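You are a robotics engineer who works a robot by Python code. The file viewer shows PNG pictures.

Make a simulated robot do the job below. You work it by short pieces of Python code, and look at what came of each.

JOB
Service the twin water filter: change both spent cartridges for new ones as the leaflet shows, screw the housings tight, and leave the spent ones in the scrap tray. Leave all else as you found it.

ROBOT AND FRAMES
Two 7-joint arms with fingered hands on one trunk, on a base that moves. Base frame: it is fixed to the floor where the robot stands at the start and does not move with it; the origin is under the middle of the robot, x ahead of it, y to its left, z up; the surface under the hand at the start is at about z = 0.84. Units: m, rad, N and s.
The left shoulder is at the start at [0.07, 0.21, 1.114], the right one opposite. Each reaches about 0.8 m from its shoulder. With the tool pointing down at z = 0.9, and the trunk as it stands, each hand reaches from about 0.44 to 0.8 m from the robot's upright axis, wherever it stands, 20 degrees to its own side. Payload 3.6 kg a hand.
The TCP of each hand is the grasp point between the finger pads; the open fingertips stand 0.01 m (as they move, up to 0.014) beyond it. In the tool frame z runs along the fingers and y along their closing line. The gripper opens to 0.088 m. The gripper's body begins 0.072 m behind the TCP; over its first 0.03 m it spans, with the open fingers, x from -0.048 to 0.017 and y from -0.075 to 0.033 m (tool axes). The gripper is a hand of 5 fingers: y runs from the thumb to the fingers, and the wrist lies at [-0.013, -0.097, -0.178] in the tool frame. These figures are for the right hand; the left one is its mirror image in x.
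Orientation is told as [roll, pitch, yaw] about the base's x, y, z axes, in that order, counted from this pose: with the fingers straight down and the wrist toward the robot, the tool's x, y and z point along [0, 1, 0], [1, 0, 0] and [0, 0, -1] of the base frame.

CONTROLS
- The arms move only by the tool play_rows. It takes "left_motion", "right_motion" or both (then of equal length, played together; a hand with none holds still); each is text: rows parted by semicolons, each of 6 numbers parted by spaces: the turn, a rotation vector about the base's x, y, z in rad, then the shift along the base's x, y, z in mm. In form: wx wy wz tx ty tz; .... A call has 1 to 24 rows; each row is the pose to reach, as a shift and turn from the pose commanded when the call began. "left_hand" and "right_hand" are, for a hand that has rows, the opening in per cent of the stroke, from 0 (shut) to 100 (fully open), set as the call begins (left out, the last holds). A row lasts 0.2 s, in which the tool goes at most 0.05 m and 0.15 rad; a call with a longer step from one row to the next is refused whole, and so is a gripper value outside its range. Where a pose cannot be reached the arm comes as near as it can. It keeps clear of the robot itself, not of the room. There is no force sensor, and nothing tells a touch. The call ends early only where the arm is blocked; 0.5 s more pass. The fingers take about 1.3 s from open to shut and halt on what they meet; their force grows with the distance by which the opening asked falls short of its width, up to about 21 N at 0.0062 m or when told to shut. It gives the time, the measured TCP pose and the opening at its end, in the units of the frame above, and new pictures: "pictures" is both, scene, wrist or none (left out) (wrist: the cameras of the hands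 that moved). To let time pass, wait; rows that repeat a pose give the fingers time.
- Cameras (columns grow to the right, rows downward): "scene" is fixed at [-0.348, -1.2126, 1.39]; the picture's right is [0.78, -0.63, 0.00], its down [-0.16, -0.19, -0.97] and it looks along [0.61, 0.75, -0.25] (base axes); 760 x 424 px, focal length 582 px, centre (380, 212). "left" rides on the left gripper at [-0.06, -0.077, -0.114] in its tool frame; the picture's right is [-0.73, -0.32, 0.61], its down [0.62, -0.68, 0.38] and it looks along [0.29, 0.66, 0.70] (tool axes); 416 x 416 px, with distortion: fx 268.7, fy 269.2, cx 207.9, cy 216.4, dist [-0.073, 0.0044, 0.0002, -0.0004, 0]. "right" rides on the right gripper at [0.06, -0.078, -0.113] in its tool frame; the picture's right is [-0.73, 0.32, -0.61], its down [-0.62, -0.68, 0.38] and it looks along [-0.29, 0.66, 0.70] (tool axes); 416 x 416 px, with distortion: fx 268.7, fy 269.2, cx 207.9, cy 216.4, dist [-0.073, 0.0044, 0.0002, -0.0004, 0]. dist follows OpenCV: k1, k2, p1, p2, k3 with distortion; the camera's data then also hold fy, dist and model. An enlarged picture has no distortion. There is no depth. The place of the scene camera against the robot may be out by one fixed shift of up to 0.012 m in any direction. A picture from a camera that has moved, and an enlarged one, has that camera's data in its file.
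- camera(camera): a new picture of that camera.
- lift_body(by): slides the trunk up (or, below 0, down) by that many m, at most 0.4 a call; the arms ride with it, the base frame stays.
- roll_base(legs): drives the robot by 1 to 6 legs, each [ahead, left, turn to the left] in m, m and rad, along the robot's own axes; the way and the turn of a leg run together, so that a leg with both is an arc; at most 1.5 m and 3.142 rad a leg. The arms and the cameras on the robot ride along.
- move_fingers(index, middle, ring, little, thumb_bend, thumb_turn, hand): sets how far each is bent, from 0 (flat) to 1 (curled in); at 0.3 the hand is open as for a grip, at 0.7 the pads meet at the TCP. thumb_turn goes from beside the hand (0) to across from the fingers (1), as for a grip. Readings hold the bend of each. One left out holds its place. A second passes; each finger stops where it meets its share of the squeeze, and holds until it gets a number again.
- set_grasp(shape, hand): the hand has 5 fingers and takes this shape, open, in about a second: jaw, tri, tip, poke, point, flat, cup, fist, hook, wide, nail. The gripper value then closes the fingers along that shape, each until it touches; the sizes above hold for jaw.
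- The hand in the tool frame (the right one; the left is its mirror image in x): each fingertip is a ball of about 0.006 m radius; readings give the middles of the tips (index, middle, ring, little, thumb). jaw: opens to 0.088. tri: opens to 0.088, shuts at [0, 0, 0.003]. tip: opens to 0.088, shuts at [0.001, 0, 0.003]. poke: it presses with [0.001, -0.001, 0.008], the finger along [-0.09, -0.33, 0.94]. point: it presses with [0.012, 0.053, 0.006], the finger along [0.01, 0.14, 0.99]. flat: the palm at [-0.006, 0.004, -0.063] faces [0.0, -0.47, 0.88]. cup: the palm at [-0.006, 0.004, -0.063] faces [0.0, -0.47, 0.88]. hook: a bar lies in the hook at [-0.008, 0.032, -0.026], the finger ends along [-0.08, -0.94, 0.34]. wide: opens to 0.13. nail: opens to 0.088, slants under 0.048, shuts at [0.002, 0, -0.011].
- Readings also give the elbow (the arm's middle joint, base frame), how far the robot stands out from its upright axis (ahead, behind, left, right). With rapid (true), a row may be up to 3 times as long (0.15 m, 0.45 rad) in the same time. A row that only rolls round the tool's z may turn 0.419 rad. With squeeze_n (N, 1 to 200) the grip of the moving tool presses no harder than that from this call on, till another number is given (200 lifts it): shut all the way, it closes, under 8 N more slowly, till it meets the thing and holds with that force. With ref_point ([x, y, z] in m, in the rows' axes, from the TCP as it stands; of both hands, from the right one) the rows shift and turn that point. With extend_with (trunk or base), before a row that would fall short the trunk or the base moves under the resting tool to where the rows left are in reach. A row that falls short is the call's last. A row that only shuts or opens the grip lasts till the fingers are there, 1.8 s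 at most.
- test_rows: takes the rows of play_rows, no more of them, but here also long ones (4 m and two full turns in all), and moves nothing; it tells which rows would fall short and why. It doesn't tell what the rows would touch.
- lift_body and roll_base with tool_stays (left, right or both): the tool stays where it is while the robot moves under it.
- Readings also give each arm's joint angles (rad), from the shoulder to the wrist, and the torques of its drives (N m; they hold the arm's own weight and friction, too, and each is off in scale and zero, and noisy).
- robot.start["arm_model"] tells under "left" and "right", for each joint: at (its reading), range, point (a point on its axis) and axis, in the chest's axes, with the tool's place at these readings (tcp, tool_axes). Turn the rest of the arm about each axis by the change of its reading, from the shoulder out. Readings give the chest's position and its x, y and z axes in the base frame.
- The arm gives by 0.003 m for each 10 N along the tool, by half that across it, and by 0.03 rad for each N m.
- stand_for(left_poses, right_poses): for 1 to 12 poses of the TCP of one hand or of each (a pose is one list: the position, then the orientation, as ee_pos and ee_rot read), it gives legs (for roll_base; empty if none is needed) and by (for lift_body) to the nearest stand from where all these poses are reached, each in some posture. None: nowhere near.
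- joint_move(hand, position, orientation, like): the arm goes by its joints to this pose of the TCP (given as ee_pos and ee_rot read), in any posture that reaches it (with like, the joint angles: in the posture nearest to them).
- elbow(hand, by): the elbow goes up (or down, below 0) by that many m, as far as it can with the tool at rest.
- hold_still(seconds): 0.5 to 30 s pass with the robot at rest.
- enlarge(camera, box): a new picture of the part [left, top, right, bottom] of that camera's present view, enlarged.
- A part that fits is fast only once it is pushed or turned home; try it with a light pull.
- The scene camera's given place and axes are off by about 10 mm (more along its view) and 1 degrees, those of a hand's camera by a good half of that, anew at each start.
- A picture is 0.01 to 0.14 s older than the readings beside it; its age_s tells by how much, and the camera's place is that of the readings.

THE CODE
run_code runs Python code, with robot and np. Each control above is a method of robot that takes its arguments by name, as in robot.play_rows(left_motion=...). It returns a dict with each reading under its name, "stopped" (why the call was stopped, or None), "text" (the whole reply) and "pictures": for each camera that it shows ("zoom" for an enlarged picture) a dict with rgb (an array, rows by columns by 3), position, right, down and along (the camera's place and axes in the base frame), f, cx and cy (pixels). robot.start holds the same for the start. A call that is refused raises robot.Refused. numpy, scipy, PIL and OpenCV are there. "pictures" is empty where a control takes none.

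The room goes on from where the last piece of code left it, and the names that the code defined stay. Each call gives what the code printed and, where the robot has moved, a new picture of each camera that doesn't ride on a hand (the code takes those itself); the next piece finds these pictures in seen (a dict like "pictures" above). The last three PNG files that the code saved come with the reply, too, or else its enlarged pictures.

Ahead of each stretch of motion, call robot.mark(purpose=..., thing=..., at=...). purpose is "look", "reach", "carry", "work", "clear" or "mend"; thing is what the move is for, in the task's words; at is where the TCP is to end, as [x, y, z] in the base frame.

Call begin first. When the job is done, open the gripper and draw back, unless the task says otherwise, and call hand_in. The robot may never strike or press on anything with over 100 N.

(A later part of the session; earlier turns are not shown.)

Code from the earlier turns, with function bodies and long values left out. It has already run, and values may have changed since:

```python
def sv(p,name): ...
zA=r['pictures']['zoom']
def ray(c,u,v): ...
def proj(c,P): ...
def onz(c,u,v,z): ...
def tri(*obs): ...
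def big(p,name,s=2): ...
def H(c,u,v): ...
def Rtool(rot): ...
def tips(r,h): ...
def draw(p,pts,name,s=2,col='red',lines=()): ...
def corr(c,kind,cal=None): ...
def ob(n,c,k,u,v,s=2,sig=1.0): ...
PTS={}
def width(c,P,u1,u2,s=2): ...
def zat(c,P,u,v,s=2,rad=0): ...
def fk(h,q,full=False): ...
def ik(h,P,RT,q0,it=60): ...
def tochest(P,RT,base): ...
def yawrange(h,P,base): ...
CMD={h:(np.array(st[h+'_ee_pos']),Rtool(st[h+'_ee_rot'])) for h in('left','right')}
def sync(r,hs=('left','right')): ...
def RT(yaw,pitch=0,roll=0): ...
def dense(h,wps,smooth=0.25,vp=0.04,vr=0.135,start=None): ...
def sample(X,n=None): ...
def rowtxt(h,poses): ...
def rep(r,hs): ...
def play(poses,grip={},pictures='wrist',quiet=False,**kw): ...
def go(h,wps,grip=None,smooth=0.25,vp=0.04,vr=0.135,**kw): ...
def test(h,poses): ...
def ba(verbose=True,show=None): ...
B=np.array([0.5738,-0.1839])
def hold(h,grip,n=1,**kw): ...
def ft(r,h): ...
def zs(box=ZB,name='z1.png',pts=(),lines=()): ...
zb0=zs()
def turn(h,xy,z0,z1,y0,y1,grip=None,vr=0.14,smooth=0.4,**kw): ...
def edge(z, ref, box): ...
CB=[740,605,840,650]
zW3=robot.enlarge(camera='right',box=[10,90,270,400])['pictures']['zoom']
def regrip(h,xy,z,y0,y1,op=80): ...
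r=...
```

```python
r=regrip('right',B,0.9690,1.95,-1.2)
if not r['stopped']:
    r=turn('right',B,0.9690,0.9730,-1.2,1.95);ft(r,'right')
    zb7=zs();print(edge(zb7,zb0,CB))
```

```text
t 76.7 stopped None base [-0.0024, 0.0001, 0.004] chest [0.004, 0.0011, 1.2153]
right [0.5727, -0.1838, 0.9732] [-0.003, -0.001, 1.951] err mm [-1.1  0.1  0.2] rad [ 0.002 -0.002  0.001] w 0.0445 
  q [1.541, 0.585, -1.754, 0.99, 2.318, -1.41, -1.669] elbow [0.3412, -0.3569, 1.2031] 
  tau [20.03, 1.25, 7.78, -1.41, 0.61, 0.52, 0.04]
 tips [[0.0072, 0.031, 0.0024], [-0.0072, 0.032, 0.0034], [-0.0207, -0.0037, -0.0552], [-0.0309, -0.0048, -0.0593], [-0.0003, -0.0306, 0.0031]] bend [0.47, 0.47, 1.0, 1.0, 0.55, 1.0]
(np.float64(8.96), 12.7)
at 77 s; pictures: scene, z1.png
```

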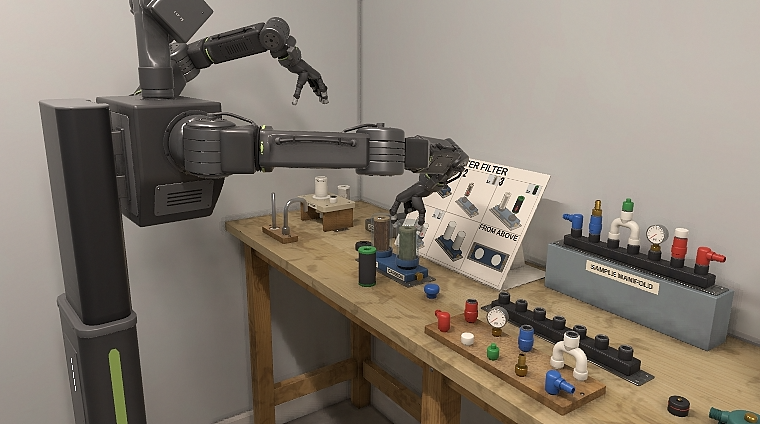

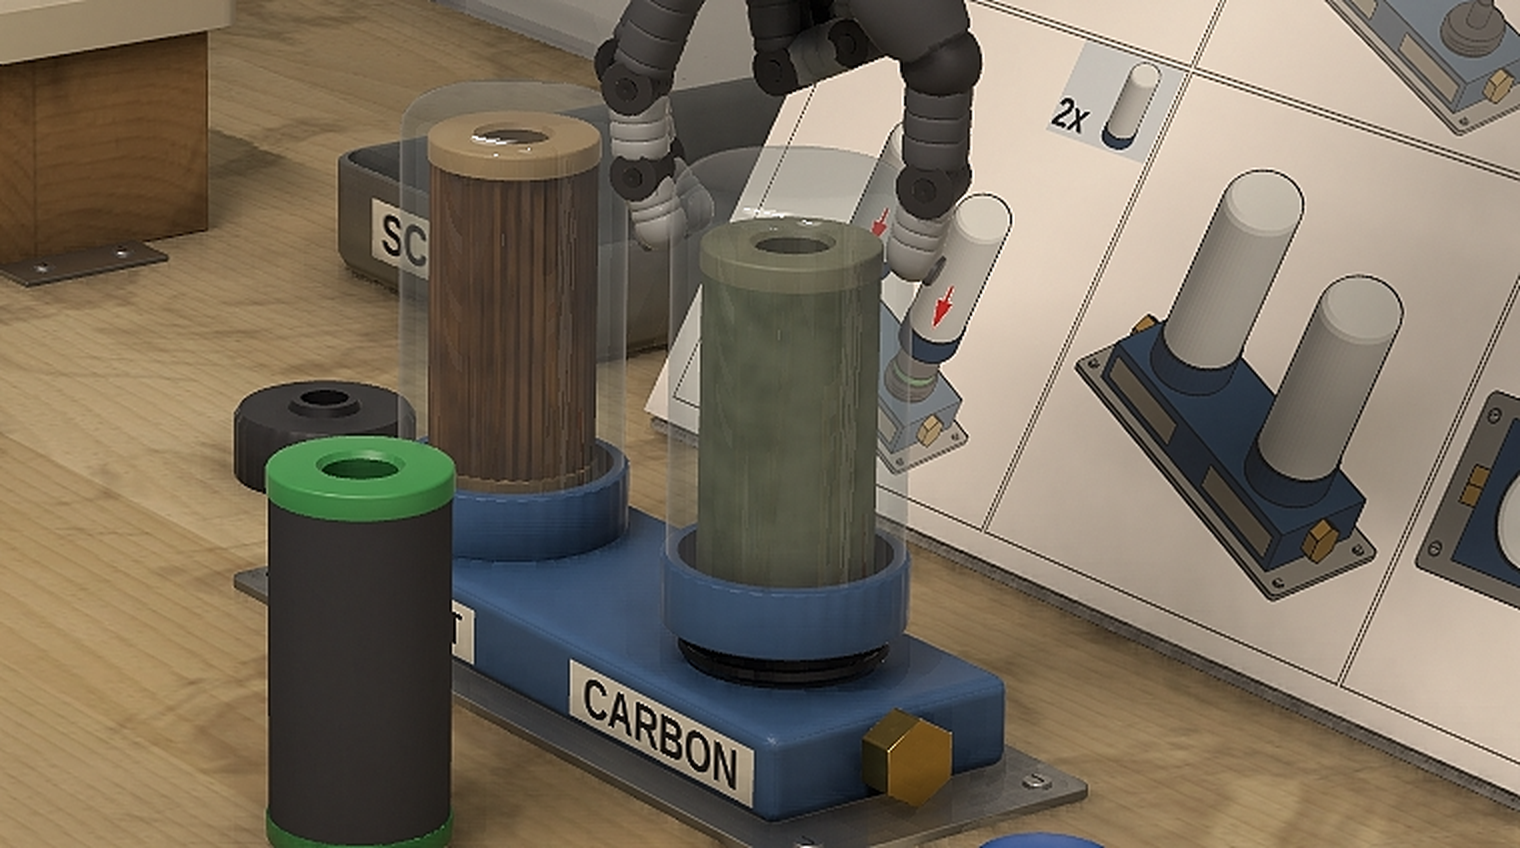

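```python
r=regrip('right',B,0.9705,1.95,-1.2)
if not r['stopped']:
    zb7b=zs(name='z2.png');print(edge(zb7b,zb0,CB))
    r=turn('right',B,0.9705,0.9745,-1.2,1.95);ft(r,'right')
    zb8=zs();print(edge(zb8,zb0,CB))
```

```text
(np.float64(8.96), 10.8)
t 89.6 stopped None base [-0.0024, 0.0001, 0.004] chest [0.0032, 0.0003, 1.2195]
right [0.5746, -0.1838, 0.9752] [-0.001, -0.004, 1.947] err mm [0.8 0.1 0.7] rad [ 0.004  0.001 -0.003] w 0.0463 
  q [1.548, 0.579, -1.775, 0.986, 2.335, -1.403, -1.674] elbow [0.3422, -0.3538, 1.2081] 
  tau [15.88, 0.09, 5.53, -0.27, 0.62, -0.11, 0.04]
 tips [[0.0067, 0.0298, 0.0052], [-0.007, 0.0298, 0.0037], [-0.0206, -0.004, -0.055], [-0.0308, -0.0046, -0.0589], [-0.0001, -0.0314, 0.003]] bend [0.48, 0.48, 1.0, 1.0, 0.49, 1.0]
(np.float64(12.77), 18.7)
at 90 s; pictures: scene, z2.png, z1.png
```

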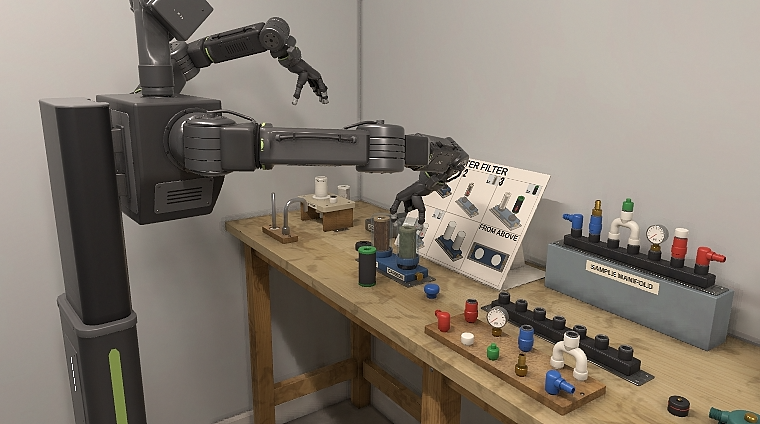

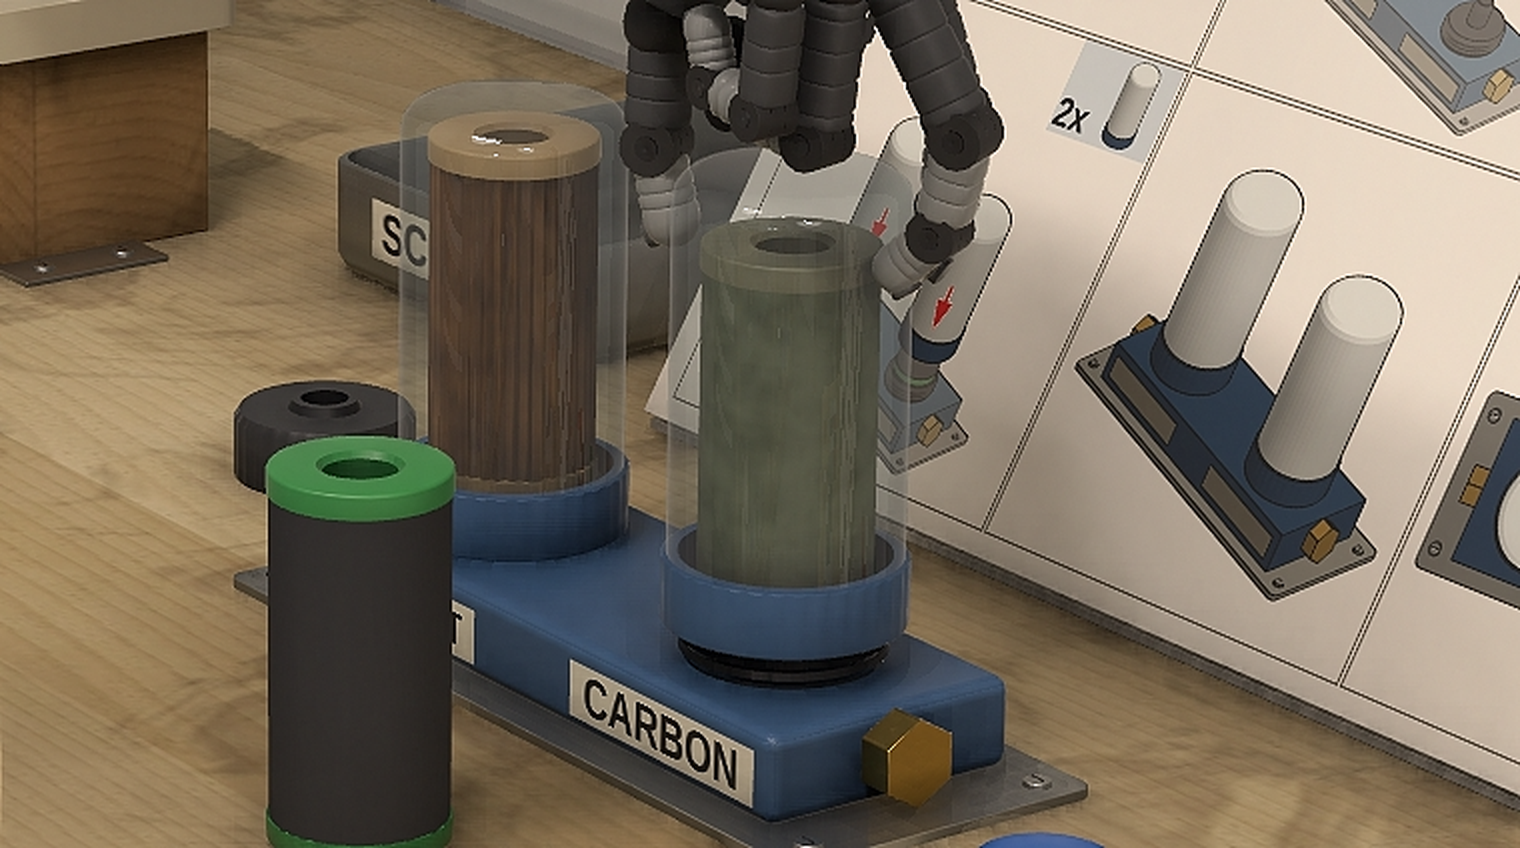

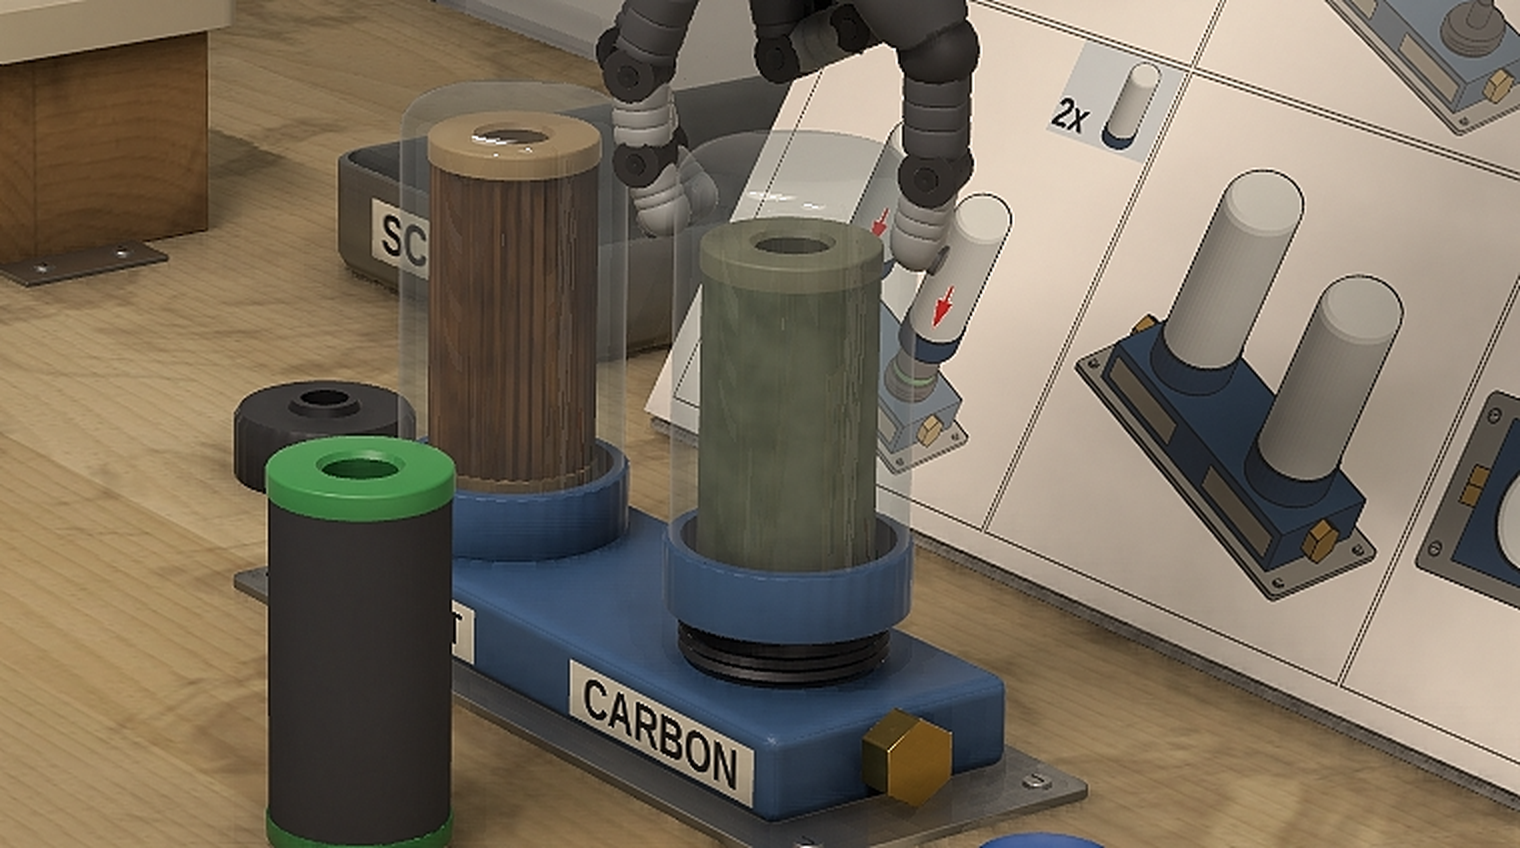

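```python
for n,u,v in [('newc',324,118),('sFR',153,549),('sBR',274,751),('carb',580,448)]: ob(n,zW3,'right',u,v,sig=1.2)
ba(show=['carb','sed','newc','sBR','sFR'])
cA=corr(zA,'scene');print('collar bot',zat(cA,PTS['carb'],918,642,rad=.029),'newc bottom',zat(cA,PTS['newc'],492,816,rad=.0215))
HB=np.array([0.425,-0.29])
wps=[([*B,0.985],RT(1.95),0.25),([*B,1.08],RT(1.3),0.5),([*B,1.09],RT(1.2),0.6),([0.47,-0.275,1.075],RT(0.7)),([*HB,1.0],RT(0.5)),([*HB,0.955],RT(0.5),0.6),([*HB,0.9348],RT(0.5),0.25)]
ps=sample(dense('right',wps,smooth=0.2));print(len(ps));test('right',ps[::2][:24])
```

```text
scene [ 0.0025  0.0083  0.0029 -0.0132 -0.0019 -0.0111]
left [ 0.0012  0.0014  0.0101  0.0115 -0.003  -0.0069]
right [ 0.0044  0.0001 -0.0014 -0.0045  0.0057  0.0016]
carb [ 0.5734 -0.1842  0.9681] [0.5 0.6 0.7]
newc [ 0.4641 -0.1624  0.9301] [0.7 0.8 0.9]
sBR [ 0.604  -0.2397  0.8444] [0.7 0.8 1.2]
sFR [ 0.5364 -0.2354  0.8442] [0.8 0.8 1.2]
sed [ 0.5804 -0.0723  0.968 ] [0.9 0.8 0.8]
big res [('R0l', 'scene', array([-0.8,  1.6])), ('R0t', 'right', array([-0.6, -1.9]))] rms 0.45270284038603575
collar bot 0.8671636029611964 newc bottom 0.8408307379617319
23
every row is in reach
right fingertips at the last pose, as now bent (base frame): [[0.448, -0.27, 0.932], [0.454, -0.282, 0.933], [0.431, -0.311, 0.991], [0.435, -0.32, 0.995], [0.396, -0.306, 0.933]]
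at 90 s; pictures: scene
```

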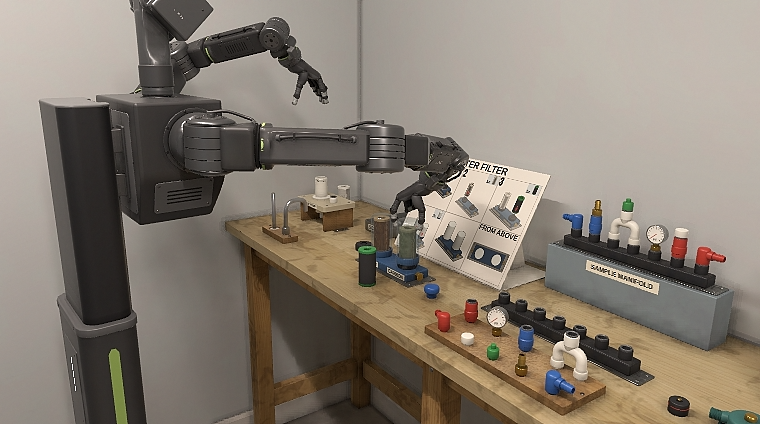

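```python
robot.mark(purpose='carry',thing='carbon housing',at=[*HB,0.935])
r=go('right',[([*B,0.985],RT(1.95),0.25),([*B,1.085],RT(1.3),0.6)],smooth=0.2);ft(r,'right')
z=zs(box=[340,170,470,295]);big(r['pictures']['right'],'z2.png');rHB=r;zHB=z
```

```text
t 92.4 stopped None base [-0.0024, 0.0001, 0.004] chest [0.0039, 0.0006, 1.2237]
right [0.5744, -0.1828, 1.0877] [-0.002, 0.0, 1.298] err mm [0.6 1.1 2.7] rad [-0.001 -0.002 -0.002] w 0.046 
  q [1.831, 0.813, -1.836, 1.414, 2.229, -1.061, -0.862] elbow [0.297, -0.4153, 1.2763] 
  tau [14.03, -1.46, 7.28, -1.03, 0.42, 0.28, 0.03]
 tips [[0.0074, 0.0302, 0.0025], [-0.0072, 0.0304, 0.0026], [-0.0206, -0.004, -0.055], [-0.0308, -0.0046, -0.0589], [-0.0007, -0.0319, 0.0034]] bend [0.48, 0.48, 1.0, 1.0, 0.49, 1.0]
at 92 s; pictures: scene, z1.png, z2.png
```

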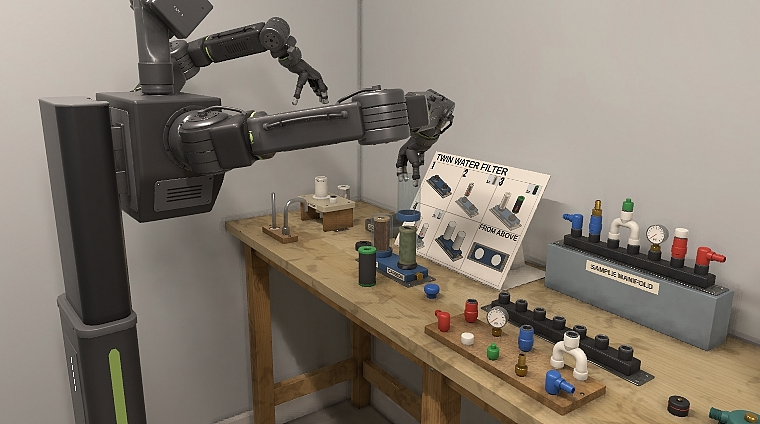

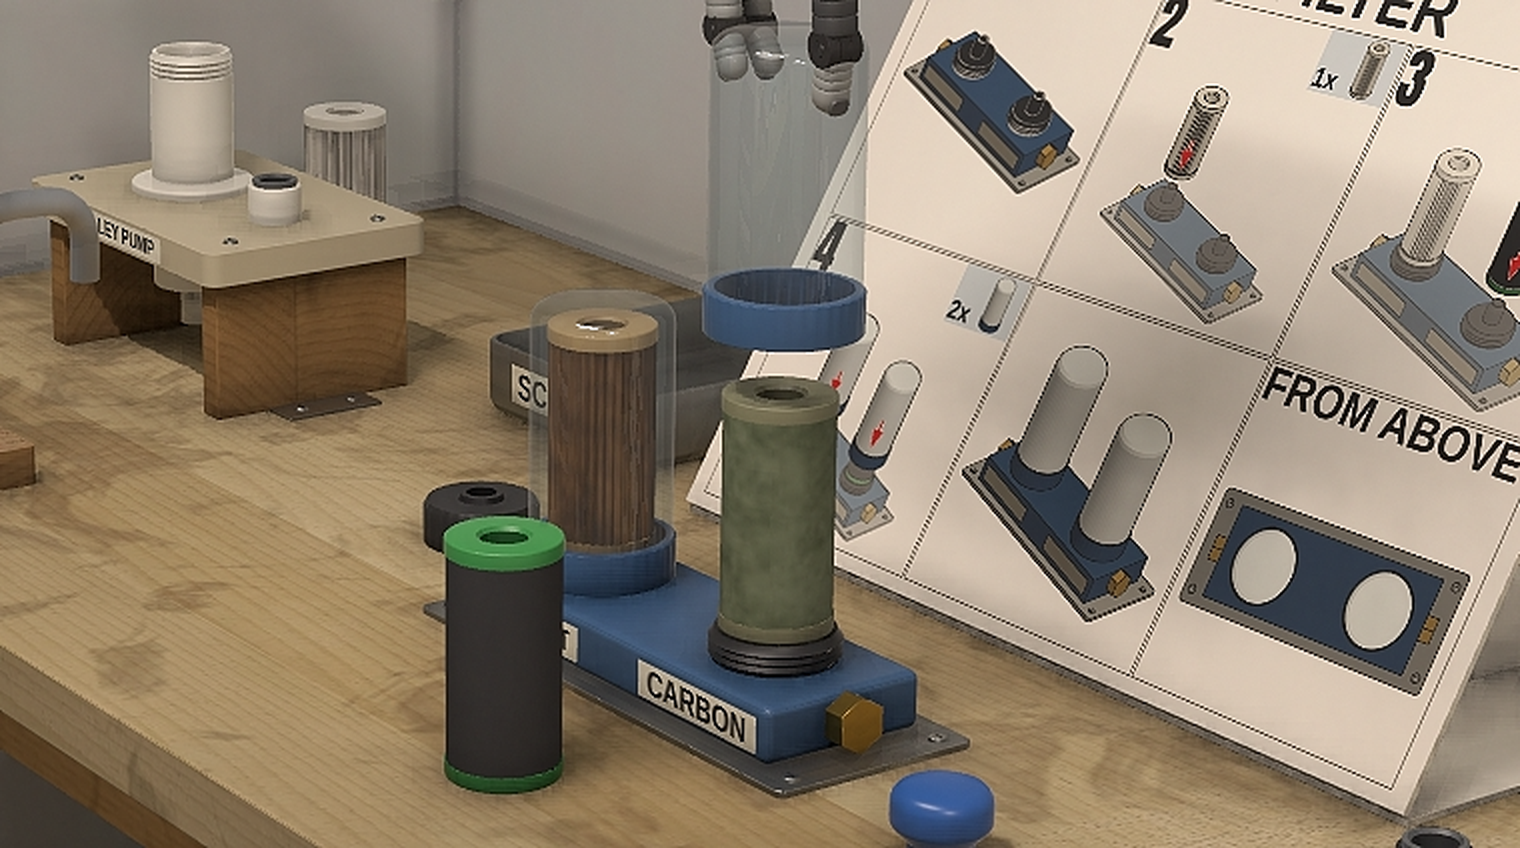

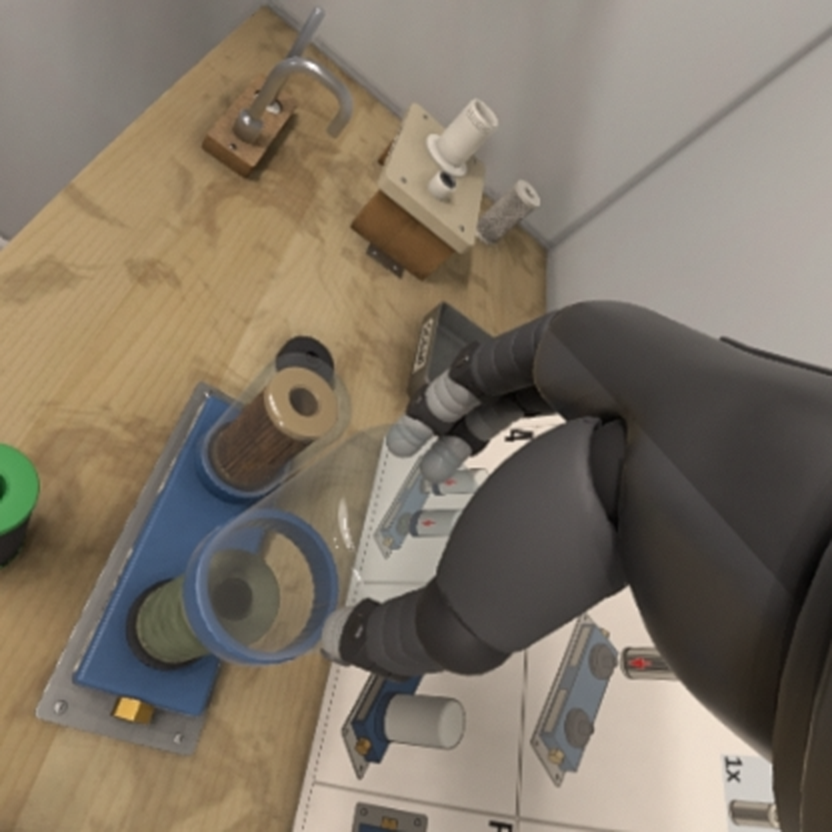

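```python
WHB=r['pictures']['right']
zW4=robot.enlarge(camera='right',box=[160,30,290,160])['pictures']['zoom'];big(zW4,'z2.png')
zW5=robot.enlarge(camera='right',box=[10,170,220,380])['pictures']['zoom'];big(zW5,'z3.png')
r=go('right',[([0.47,-0.275,1.075],RT(0.7)),([*HB,1.0],RT(0.5)),([*HB,0.955],RT(0.5),0.6),([*HB,0.9345],RT(0.5),0.25)],smooth=0.25);ft(r,'right')
z=zs(box=[340,240,470,330])
```

```text
t 95.3 stopped None base [-0.0024, 0.0001, 0.004] chest [0.0033, 0.0009, 1.218]
right [0.4242, -0.2908, 0.9372] [-0.002, -0.001, 0.499] err mm [-0.8 -0.8  2.7] rad [-0.001 -0.002 -0.001] w 0.0446 
  q [1.81, 1.485, -2.194, 2.206, 1.093, -0.634, 0.412] elbow [0.1211, -0.5167, 1.2142] 
  tau [6.02, -2.12, 5.78, 1.0, -0.14, 0.37, 0.0]
 tips [[0.0074, 0.0299, 0.0032], [-0.0074, 0.0293, 0.0031], [-0.0206, -0.004, -0.055], [-0.0308, -0.0046, -0.0589], [0.0016, -0.0314, 0.0033]] bend [0.48, 0.48, 1.0, 1.0, 0.54, 0.99]
at 95 s; pictures: scene, z2.png, z3.png, z1.png
```

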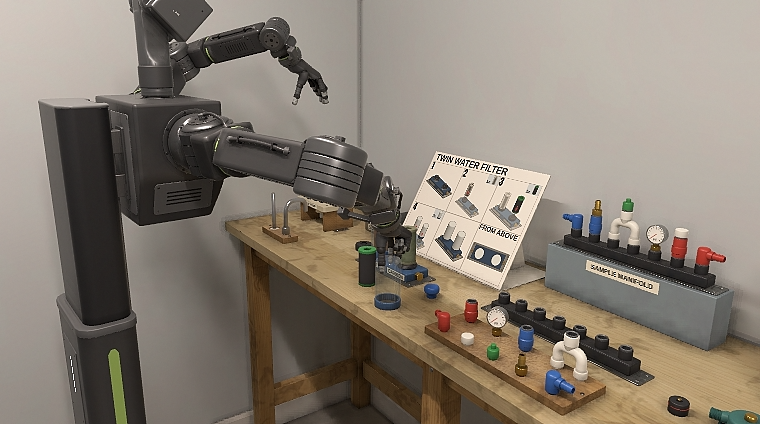

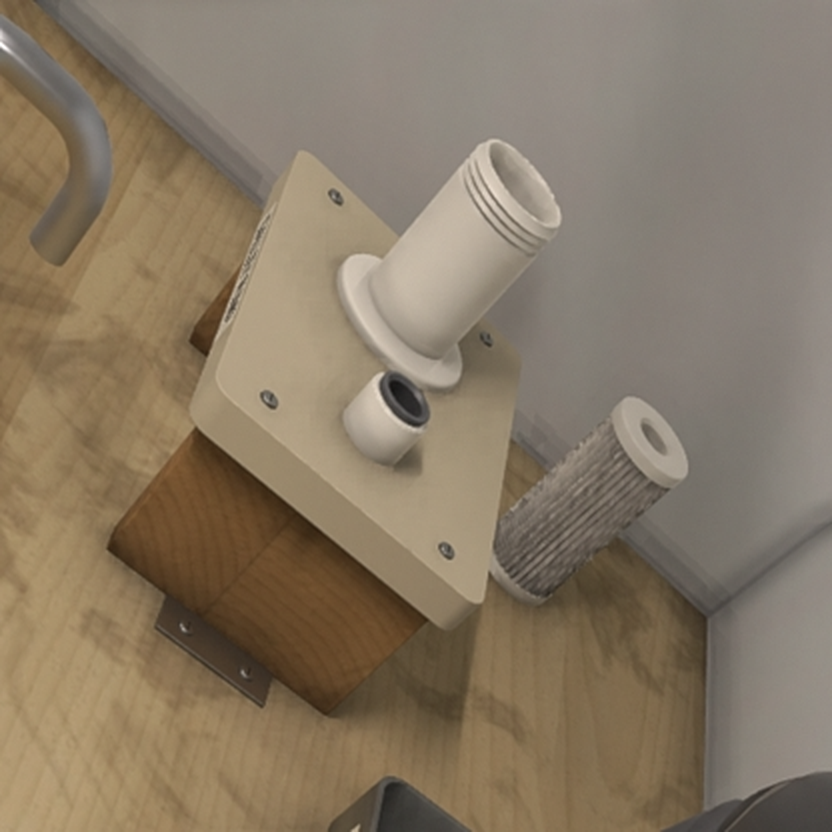

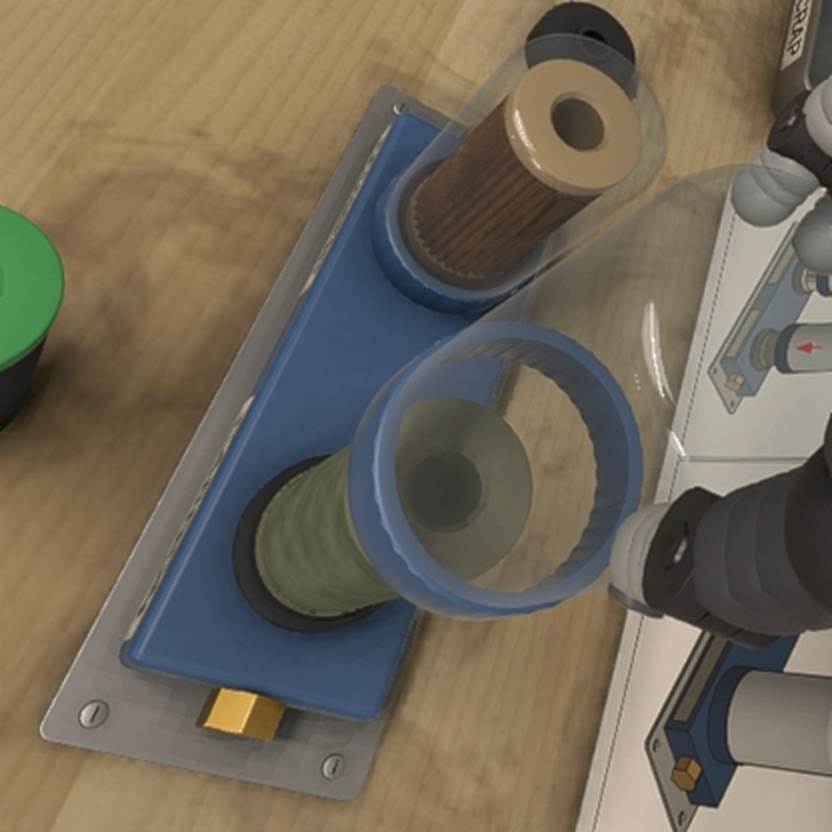

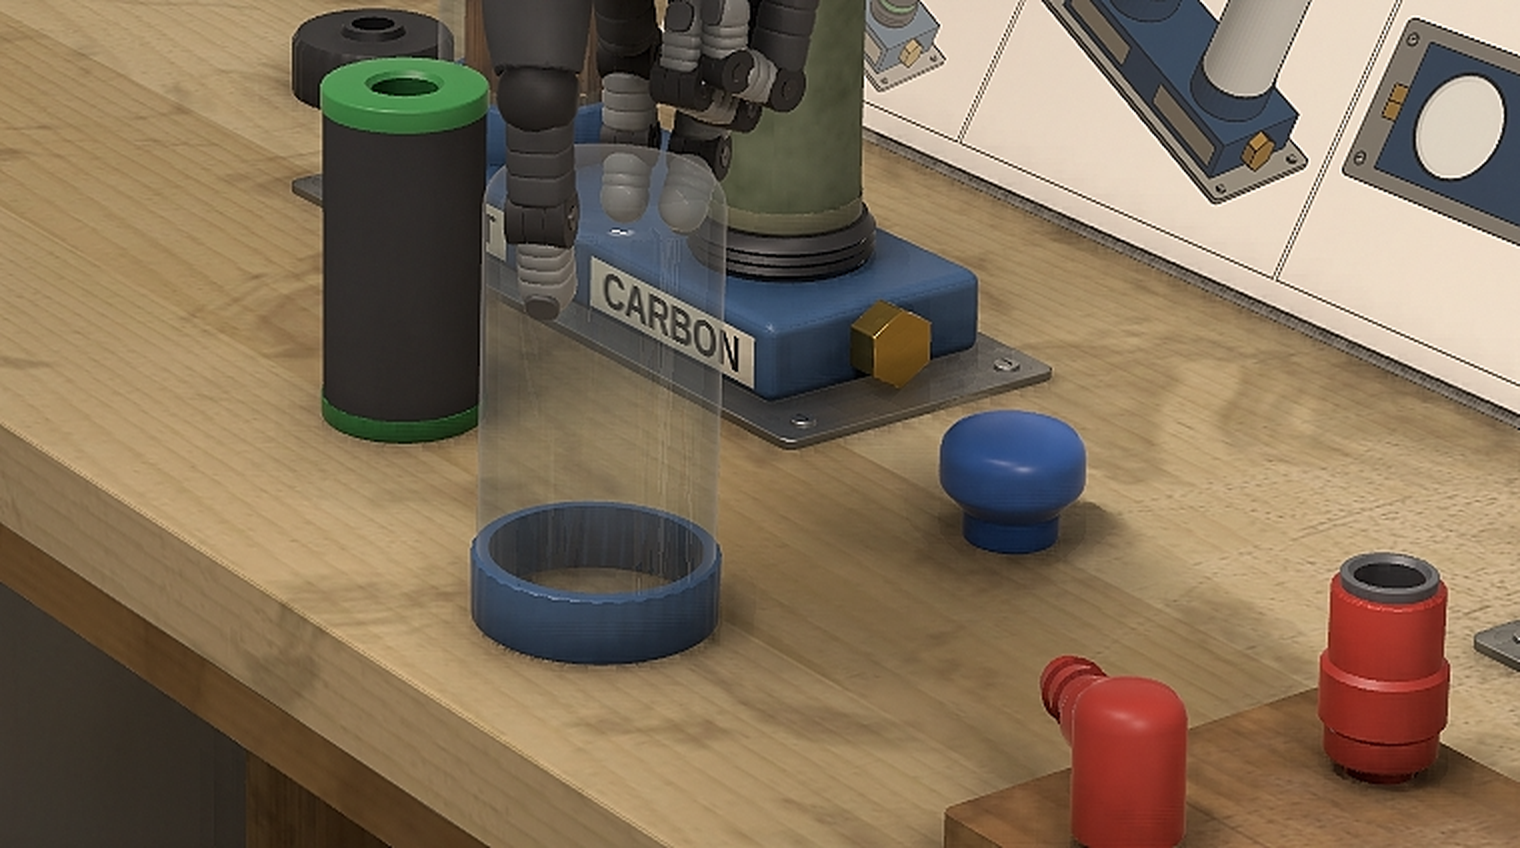

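```python
zHBset=z
for n,u,v in [('sed',578,122),('carb',443,488),('sFR',93,714),('sBR',333,767)]: ob(n,zW5,'right',u,v,sig=1.0)
for n,u,v in [('pa',269,399),('pb',447,550),('pp',406,399),('pf1',185,627),('pf2',246,672),('pleat',655,436),('barrel',523,186)]: ob(n,zW4,'right',u,v,sig=1.2)
ba(show=['carb','sed','newc','pleat','barrel'])
A=PTS['sed'][:2].copy()
robot.mark(purpose='clear',thing='carbon housing',at=[*HB,1.0])
r=hold('right',85,n=2,pictures=None,quiet=True)
robot.mark(purpose='reach',thing='sediment housing',at=[*A,0.962])
r=go('right',[([*HB,0.985],RT(0.5),0.6),([0.46,-0.24,1.03],RT(0.1)),([*A,1.03],RT(-1.1)),([*A,1.005],RT(-1.2),0.6)],smooth=0.25)
zW6=robot.enlarge(camera='right',box=[60,170,270,380])['pictures']['zoom'];draw(corr(zW6,'right'),[PTS['sed']],'z2.png')
z=zs(box=[340,190,470,320])
```

```text
scene [ 0.0022  0.0081  0.0031 -0.0134 -0.0017 -0.0112]
left [ 0.0014  0.0014  0.0103  0.0115 -0.0042 -0.0066]
right [ 0.0045  0.0006 -0.0019 -0.0027  0.0059  0.0008]
barrel [0.6776 0.3659 0.9892] [2.1 2.3 1.6]
carb [ 0.5731 -0.1841  0.9681] [0.5 0.5 0.7]
newc [ 0.4638 -0.1626  0.9302] [0.7 0.7 0.9]
pleat [0.8118 0.4285 0.9303] [3.1 3.3 1.7]
sed [ 0.58   -0.0723  0.9681] [0.7 0.7 0.8]
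big res [('R0l', 'scene', array([-0.7,  1.6])), ('R0t', 'right', array([-0.8, -2.5]))] rms 0.4565114361418779
t 101.9 stopped None base [-0.0024, 0.0001, 0.004] chest [0.0058, 0.0015, 1.2197]
right [0.5799, -0.0726, 1.0075] [0.001, -0.006, -1.201] err mm [-0.1 -0.3  2.5] rad [-0.005 -0.003 -0.001] w 0.0759 
  q [1.99, -0.033, -2.374, 1.302, 1.761, -1.417, 2.334] elbow [0.3574, -0.181, 1.3267] 
  tau [14.13, 2.16, 3.55, -3.2, -0.44, -0.23, 0.0]
at 102 s; pictures: scene, z2.png, z1.png
```

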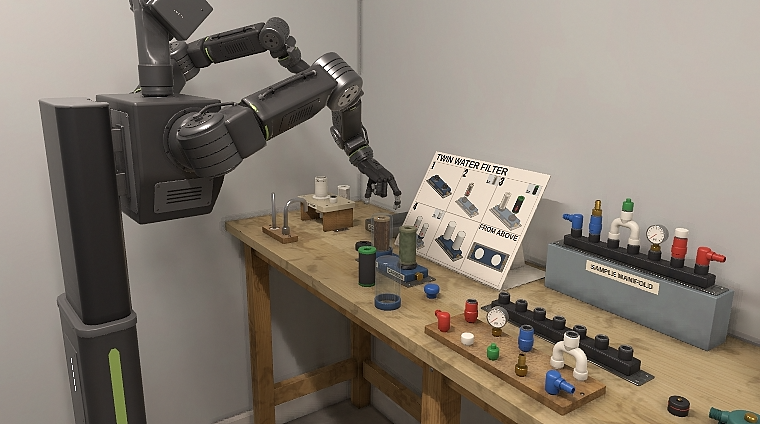

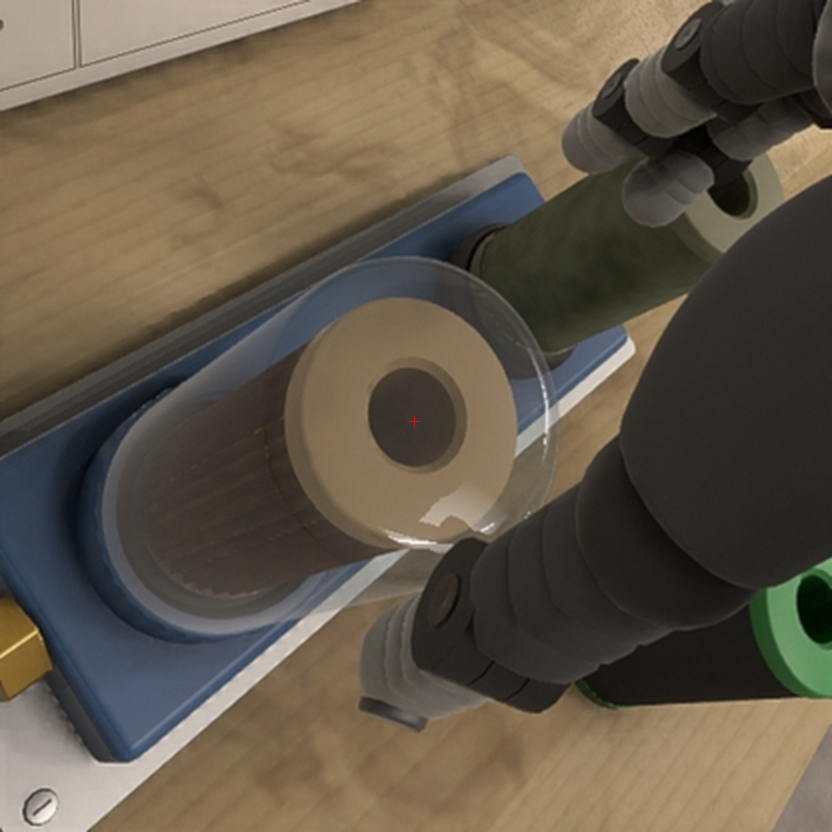

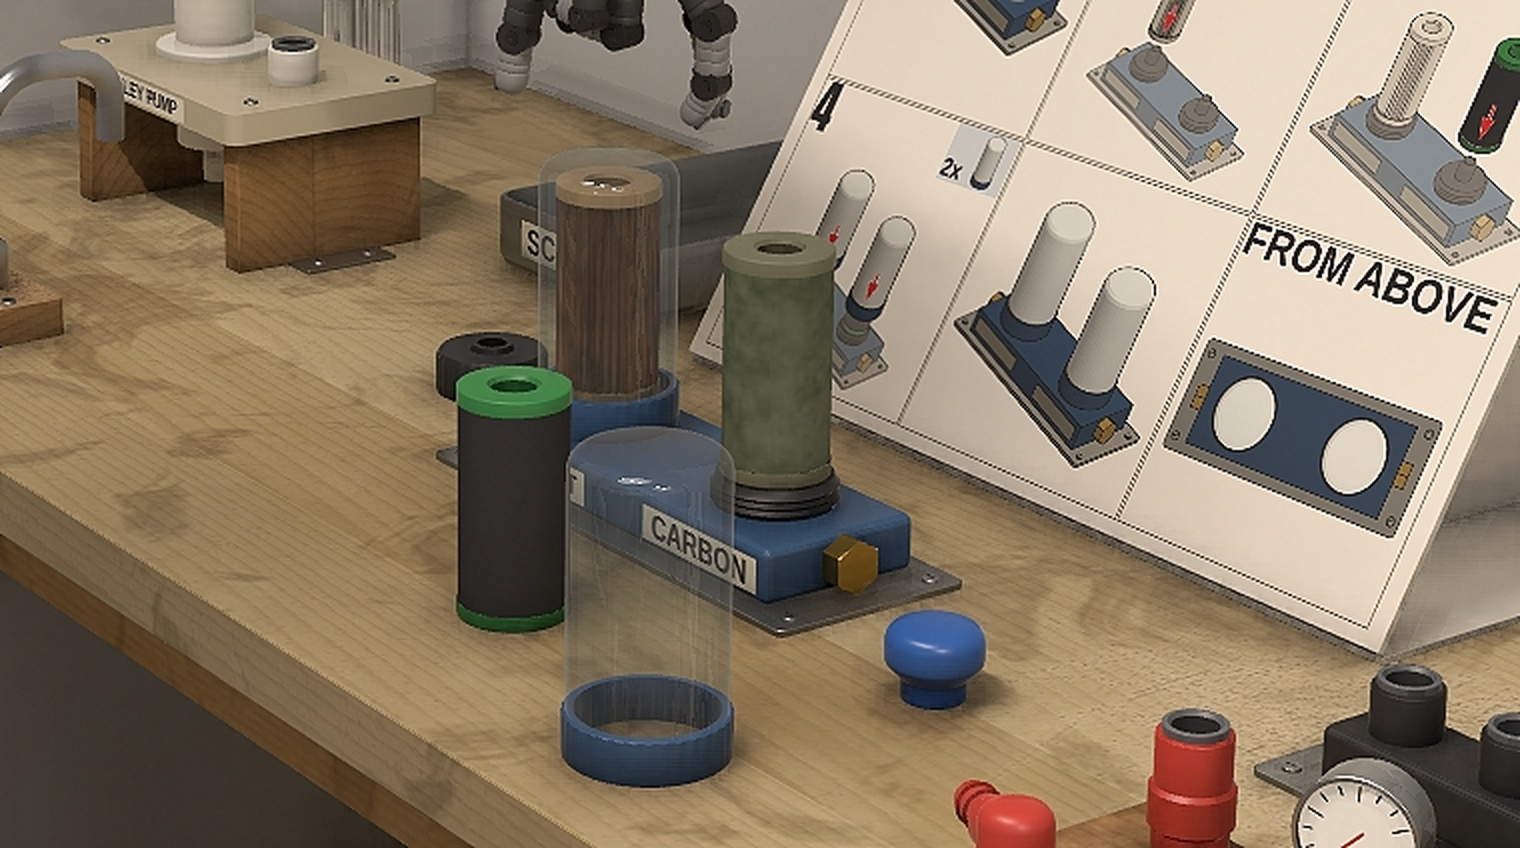

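```python
ob('sed',zW6,'right',418,415,sig=1.0)
A=A+np.array([0.0005,-0.0003])
za0=zs();CA=[500,475,590,510]
r=go('right',[([*A,0.961],RT(-1.2))],grip=80,vp=0.025,pictures=None,quiet=True)
test('right',[(np.array([*A,.963]),RT(y)) for y in np.arange(-1,2.11,0.15)])
r=hold('right',0,n=2);ft(r,'right')
robot.mark(purpose='work',thing='sediment housing (unscrew)',at=[*A,0.973])
r=turn('right',A,0.961,0.963,-1.2,1.95);ft(r,'right')
za1=zs();print(edge(za1,za0,CA))
big(r['pictures']['right'],'z2.png')
```

```text
right hand would fall short: row 21 (row 21: joint 3, 6 at its end (1 is at the shoulder); short by 0.002 m and 2.793 rad; another posture of the arm reaches the last pose; with extend_with the robot looks for a place from which the rows are in reach)
right fingertips at the last pose, as now bent (base frame): [[0.557, -0.038, 0.961], [0.57, -0.032, 0.961], [0.602, -0.07, 1.01], [0.611, -0.067, 1.016], [0.597, -0.111, 0.961]]
t 104.9 stopped None base [-0.0024, 0.0001, 0.004] chest [0.0041, 0.0007, 1.2215]
right [0.5815, -0.0731, 0.9615] [-0.001, -0.006, -1.2] err mm [ 1.  -0.5  0.5] rad [-0.006 -0.001 -0.   ] w 0.0462 
  q [1.864, -0.031, -2.358, 1.258, 1.663, -1.403, 2.379] elbow [0.3713, -0.1797, 1.2888] 
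  tau [14.82, 1.31, 3.89, -2.42, -0.21, -0.38, 0.02]
 tips [[0.0069, 0.0291, 0.0033], [-0.0067, 0.0301, 0.0029], [-0.0209, -0.0057, -0.0516], [-0.0301, -0.006, -0.0572], [0.0, -0.0329, 0.0027]] bend [0.49, 0.48, 0.99, 1.0, 0.49, 1.0]
t 110.9 stopped None base [-0.0024, 0.0001, 0.004] chest [0.0042, 0.0019, 1.2165]
right [0.5787, -0.073, 0.9629] [-0.007, -0.006, 1.946] err mm [-1.8 -0.4 -0.1] rad [ 0.008 -0.004 -0.004] w 0.0446 
  q [1.487, 0.363, -1.686, 0.937, 2.251, -1.312, -1.515] elbow [0.367, -0.2926, 1.1914] 
  tau [17.9, 1.86, 6.49, -1.13, 0.15, 0.24, -0.02]
 tips [[0.0079, 0.0286, 0.0025], [-0.0067, 0.0301, 0.0029], [-0.0213, -0.0035, -0.0549], [-0.0311, -0.0038, -0.0587], [0.0012, -0.0324, 0.0032]] bend [0.49, 0.48, 1.0, 1.0, 0.51, 0.99]
(np.float64(1.23), 34.6)
at 111 s; pictures: scene, z1.png, z2.png
```

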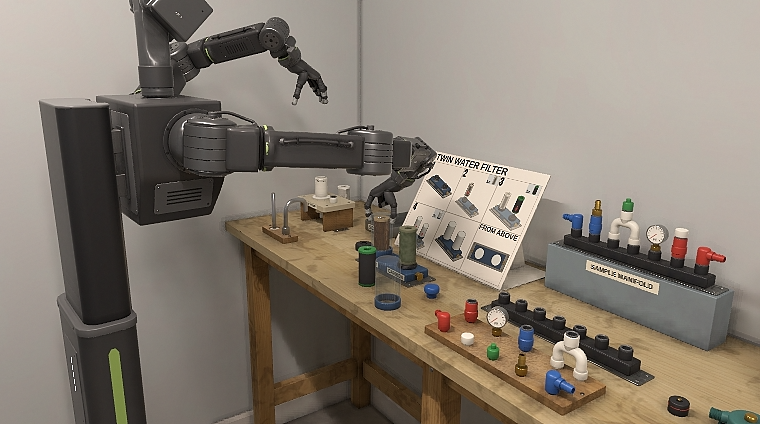

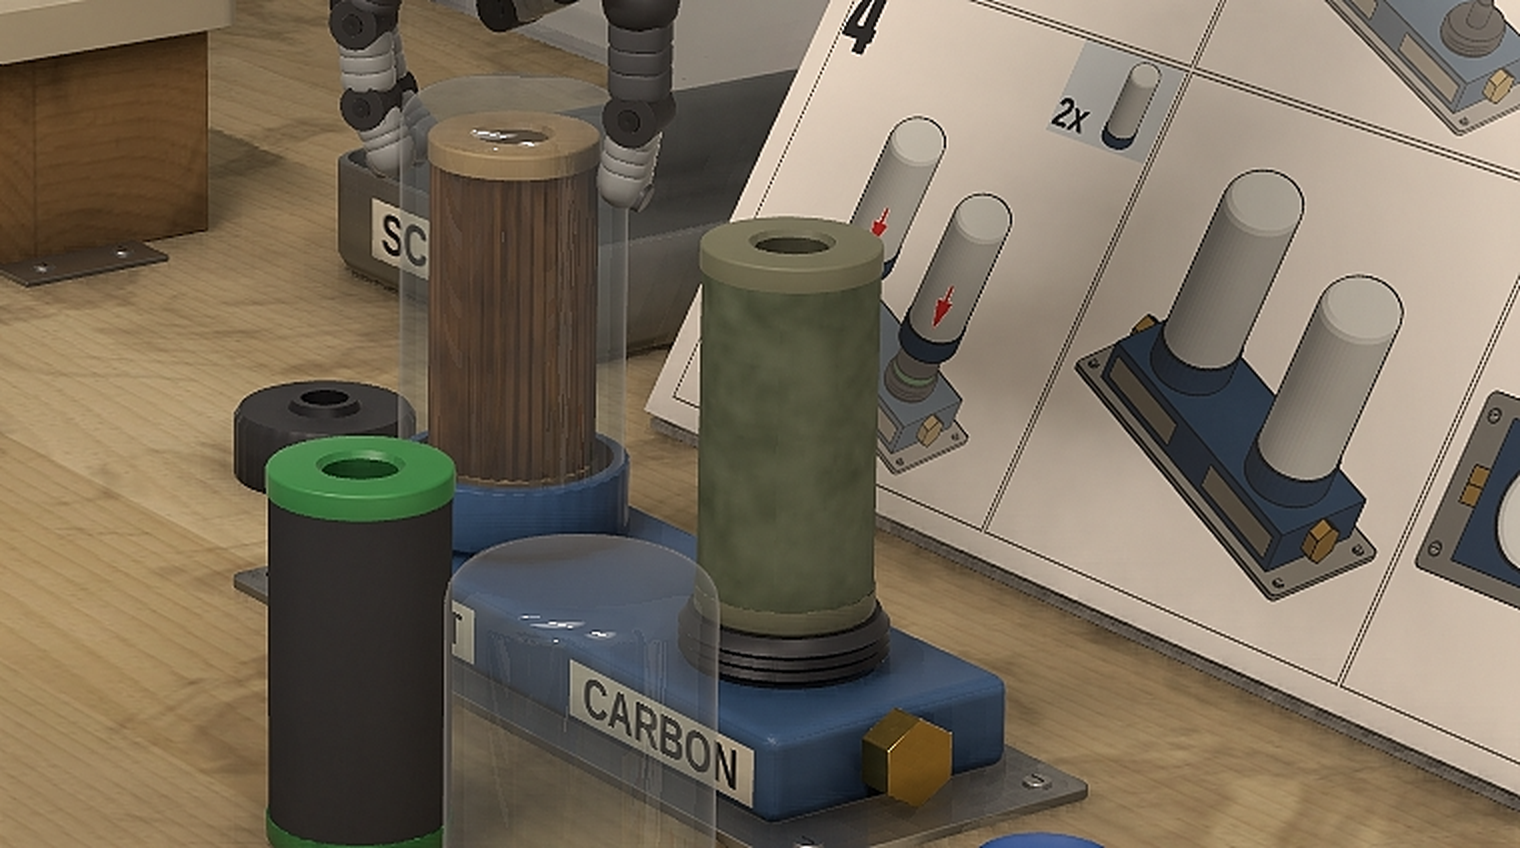

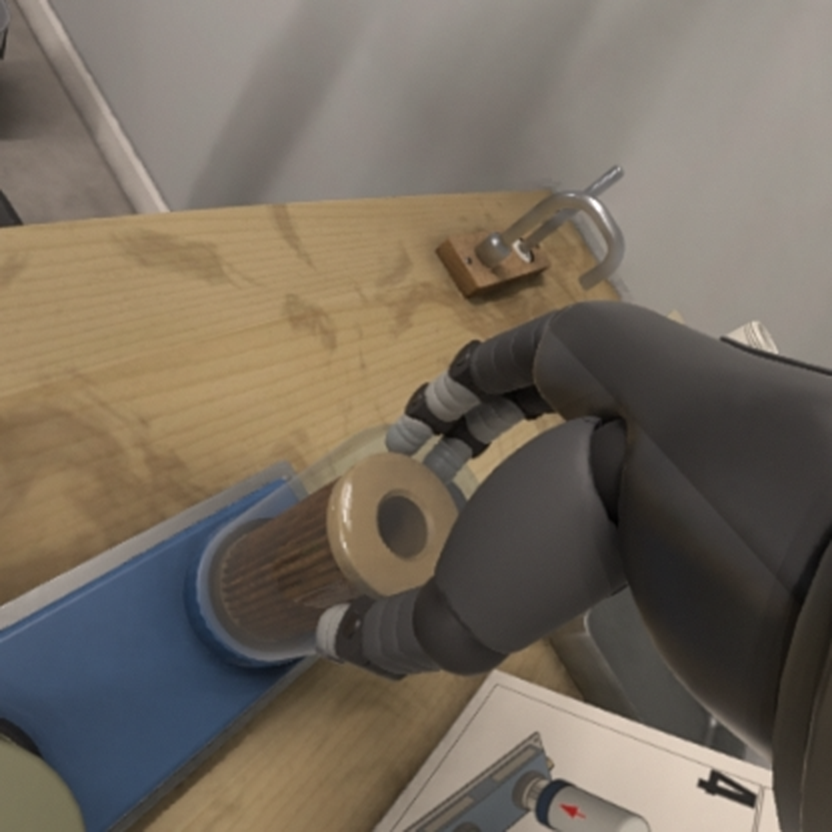

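```python
prev=1.23
for k in range(1,7):
    z0=0.961+0.0015*k
    r=regrip('right',A,z0,1.95,-1.18)
    if r['stopped']:break
    r=turn('right',A,z0,z0+(0.002 if k<5 else 0.004),-1.18,1.95,quiet=True)
    if r['stopped']:break
    za=zs();e=edge(za,za0,CA);print(k+1,r['time'],e,r['right_ee_pos'],r['right_grip_width'])
    d=e[0]*1.06-prev;prev=e[0]*1.06
    if d>2.6 or d<0.6:break
rep(r,['right']);ft(r,'right')
```

```text
2 122.6 (np.float64(2.82), 65.9) [0.5796, -0.0727, 0.9657] 0.0446
3 134.4 (np.float64(4.17), 61.6) [0.5792, -0.0721, 0.9659] 0.044
4 145.9 (np.float64(5.52), 58.9) [0.5792, -0.0726, 0.9685] 0.0455
5 157.7 (np.float64(7.0), 57.6) [0.5797, -0.0722, 0.9701] 0.045
6 169.4 (np.float64(8.22), 59.9) [0.5802, -0.0729, 0.9714] 0.0452
7 182.0 (np.float64(11.42), 67.9) [0.5799, -0.0717, 0.9766] 0.0445
t 182.0 stopped None base [-0.0024, 0.0001, 0.004] chest [0.0042, 0.0007, 1.2194]
right [0.5799, -0.0717, 0.9766] [-0.002, -0.004, 1.947] err mm [-0.6  0.9  2.6] rad [ 0.004 -0.    -0.003] w 0.0445 
  q [1.499, 0.363, -1.672, 0.941, 2.246, -1.332, -1.497] elbow [0.3655, -0.2918, 1.1972] 
  tau [16.51, -0.04, 5.8, -0.22, 0.46, -0.01, 0.01]
 tips [[0.0067, 0.0286, 0.003], [-0.0084, 0.0299, 0.0027], [-0.0204, -0.0034, -0.0551], [-0.031, -0.0048, -0.0584], [0.0003, -0.0332, 0.0038]] bend [0.49, 0.49, 1.0, 1.0, 0.51, 1.0]
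at 182 s; pictures: scene, z1.png
```

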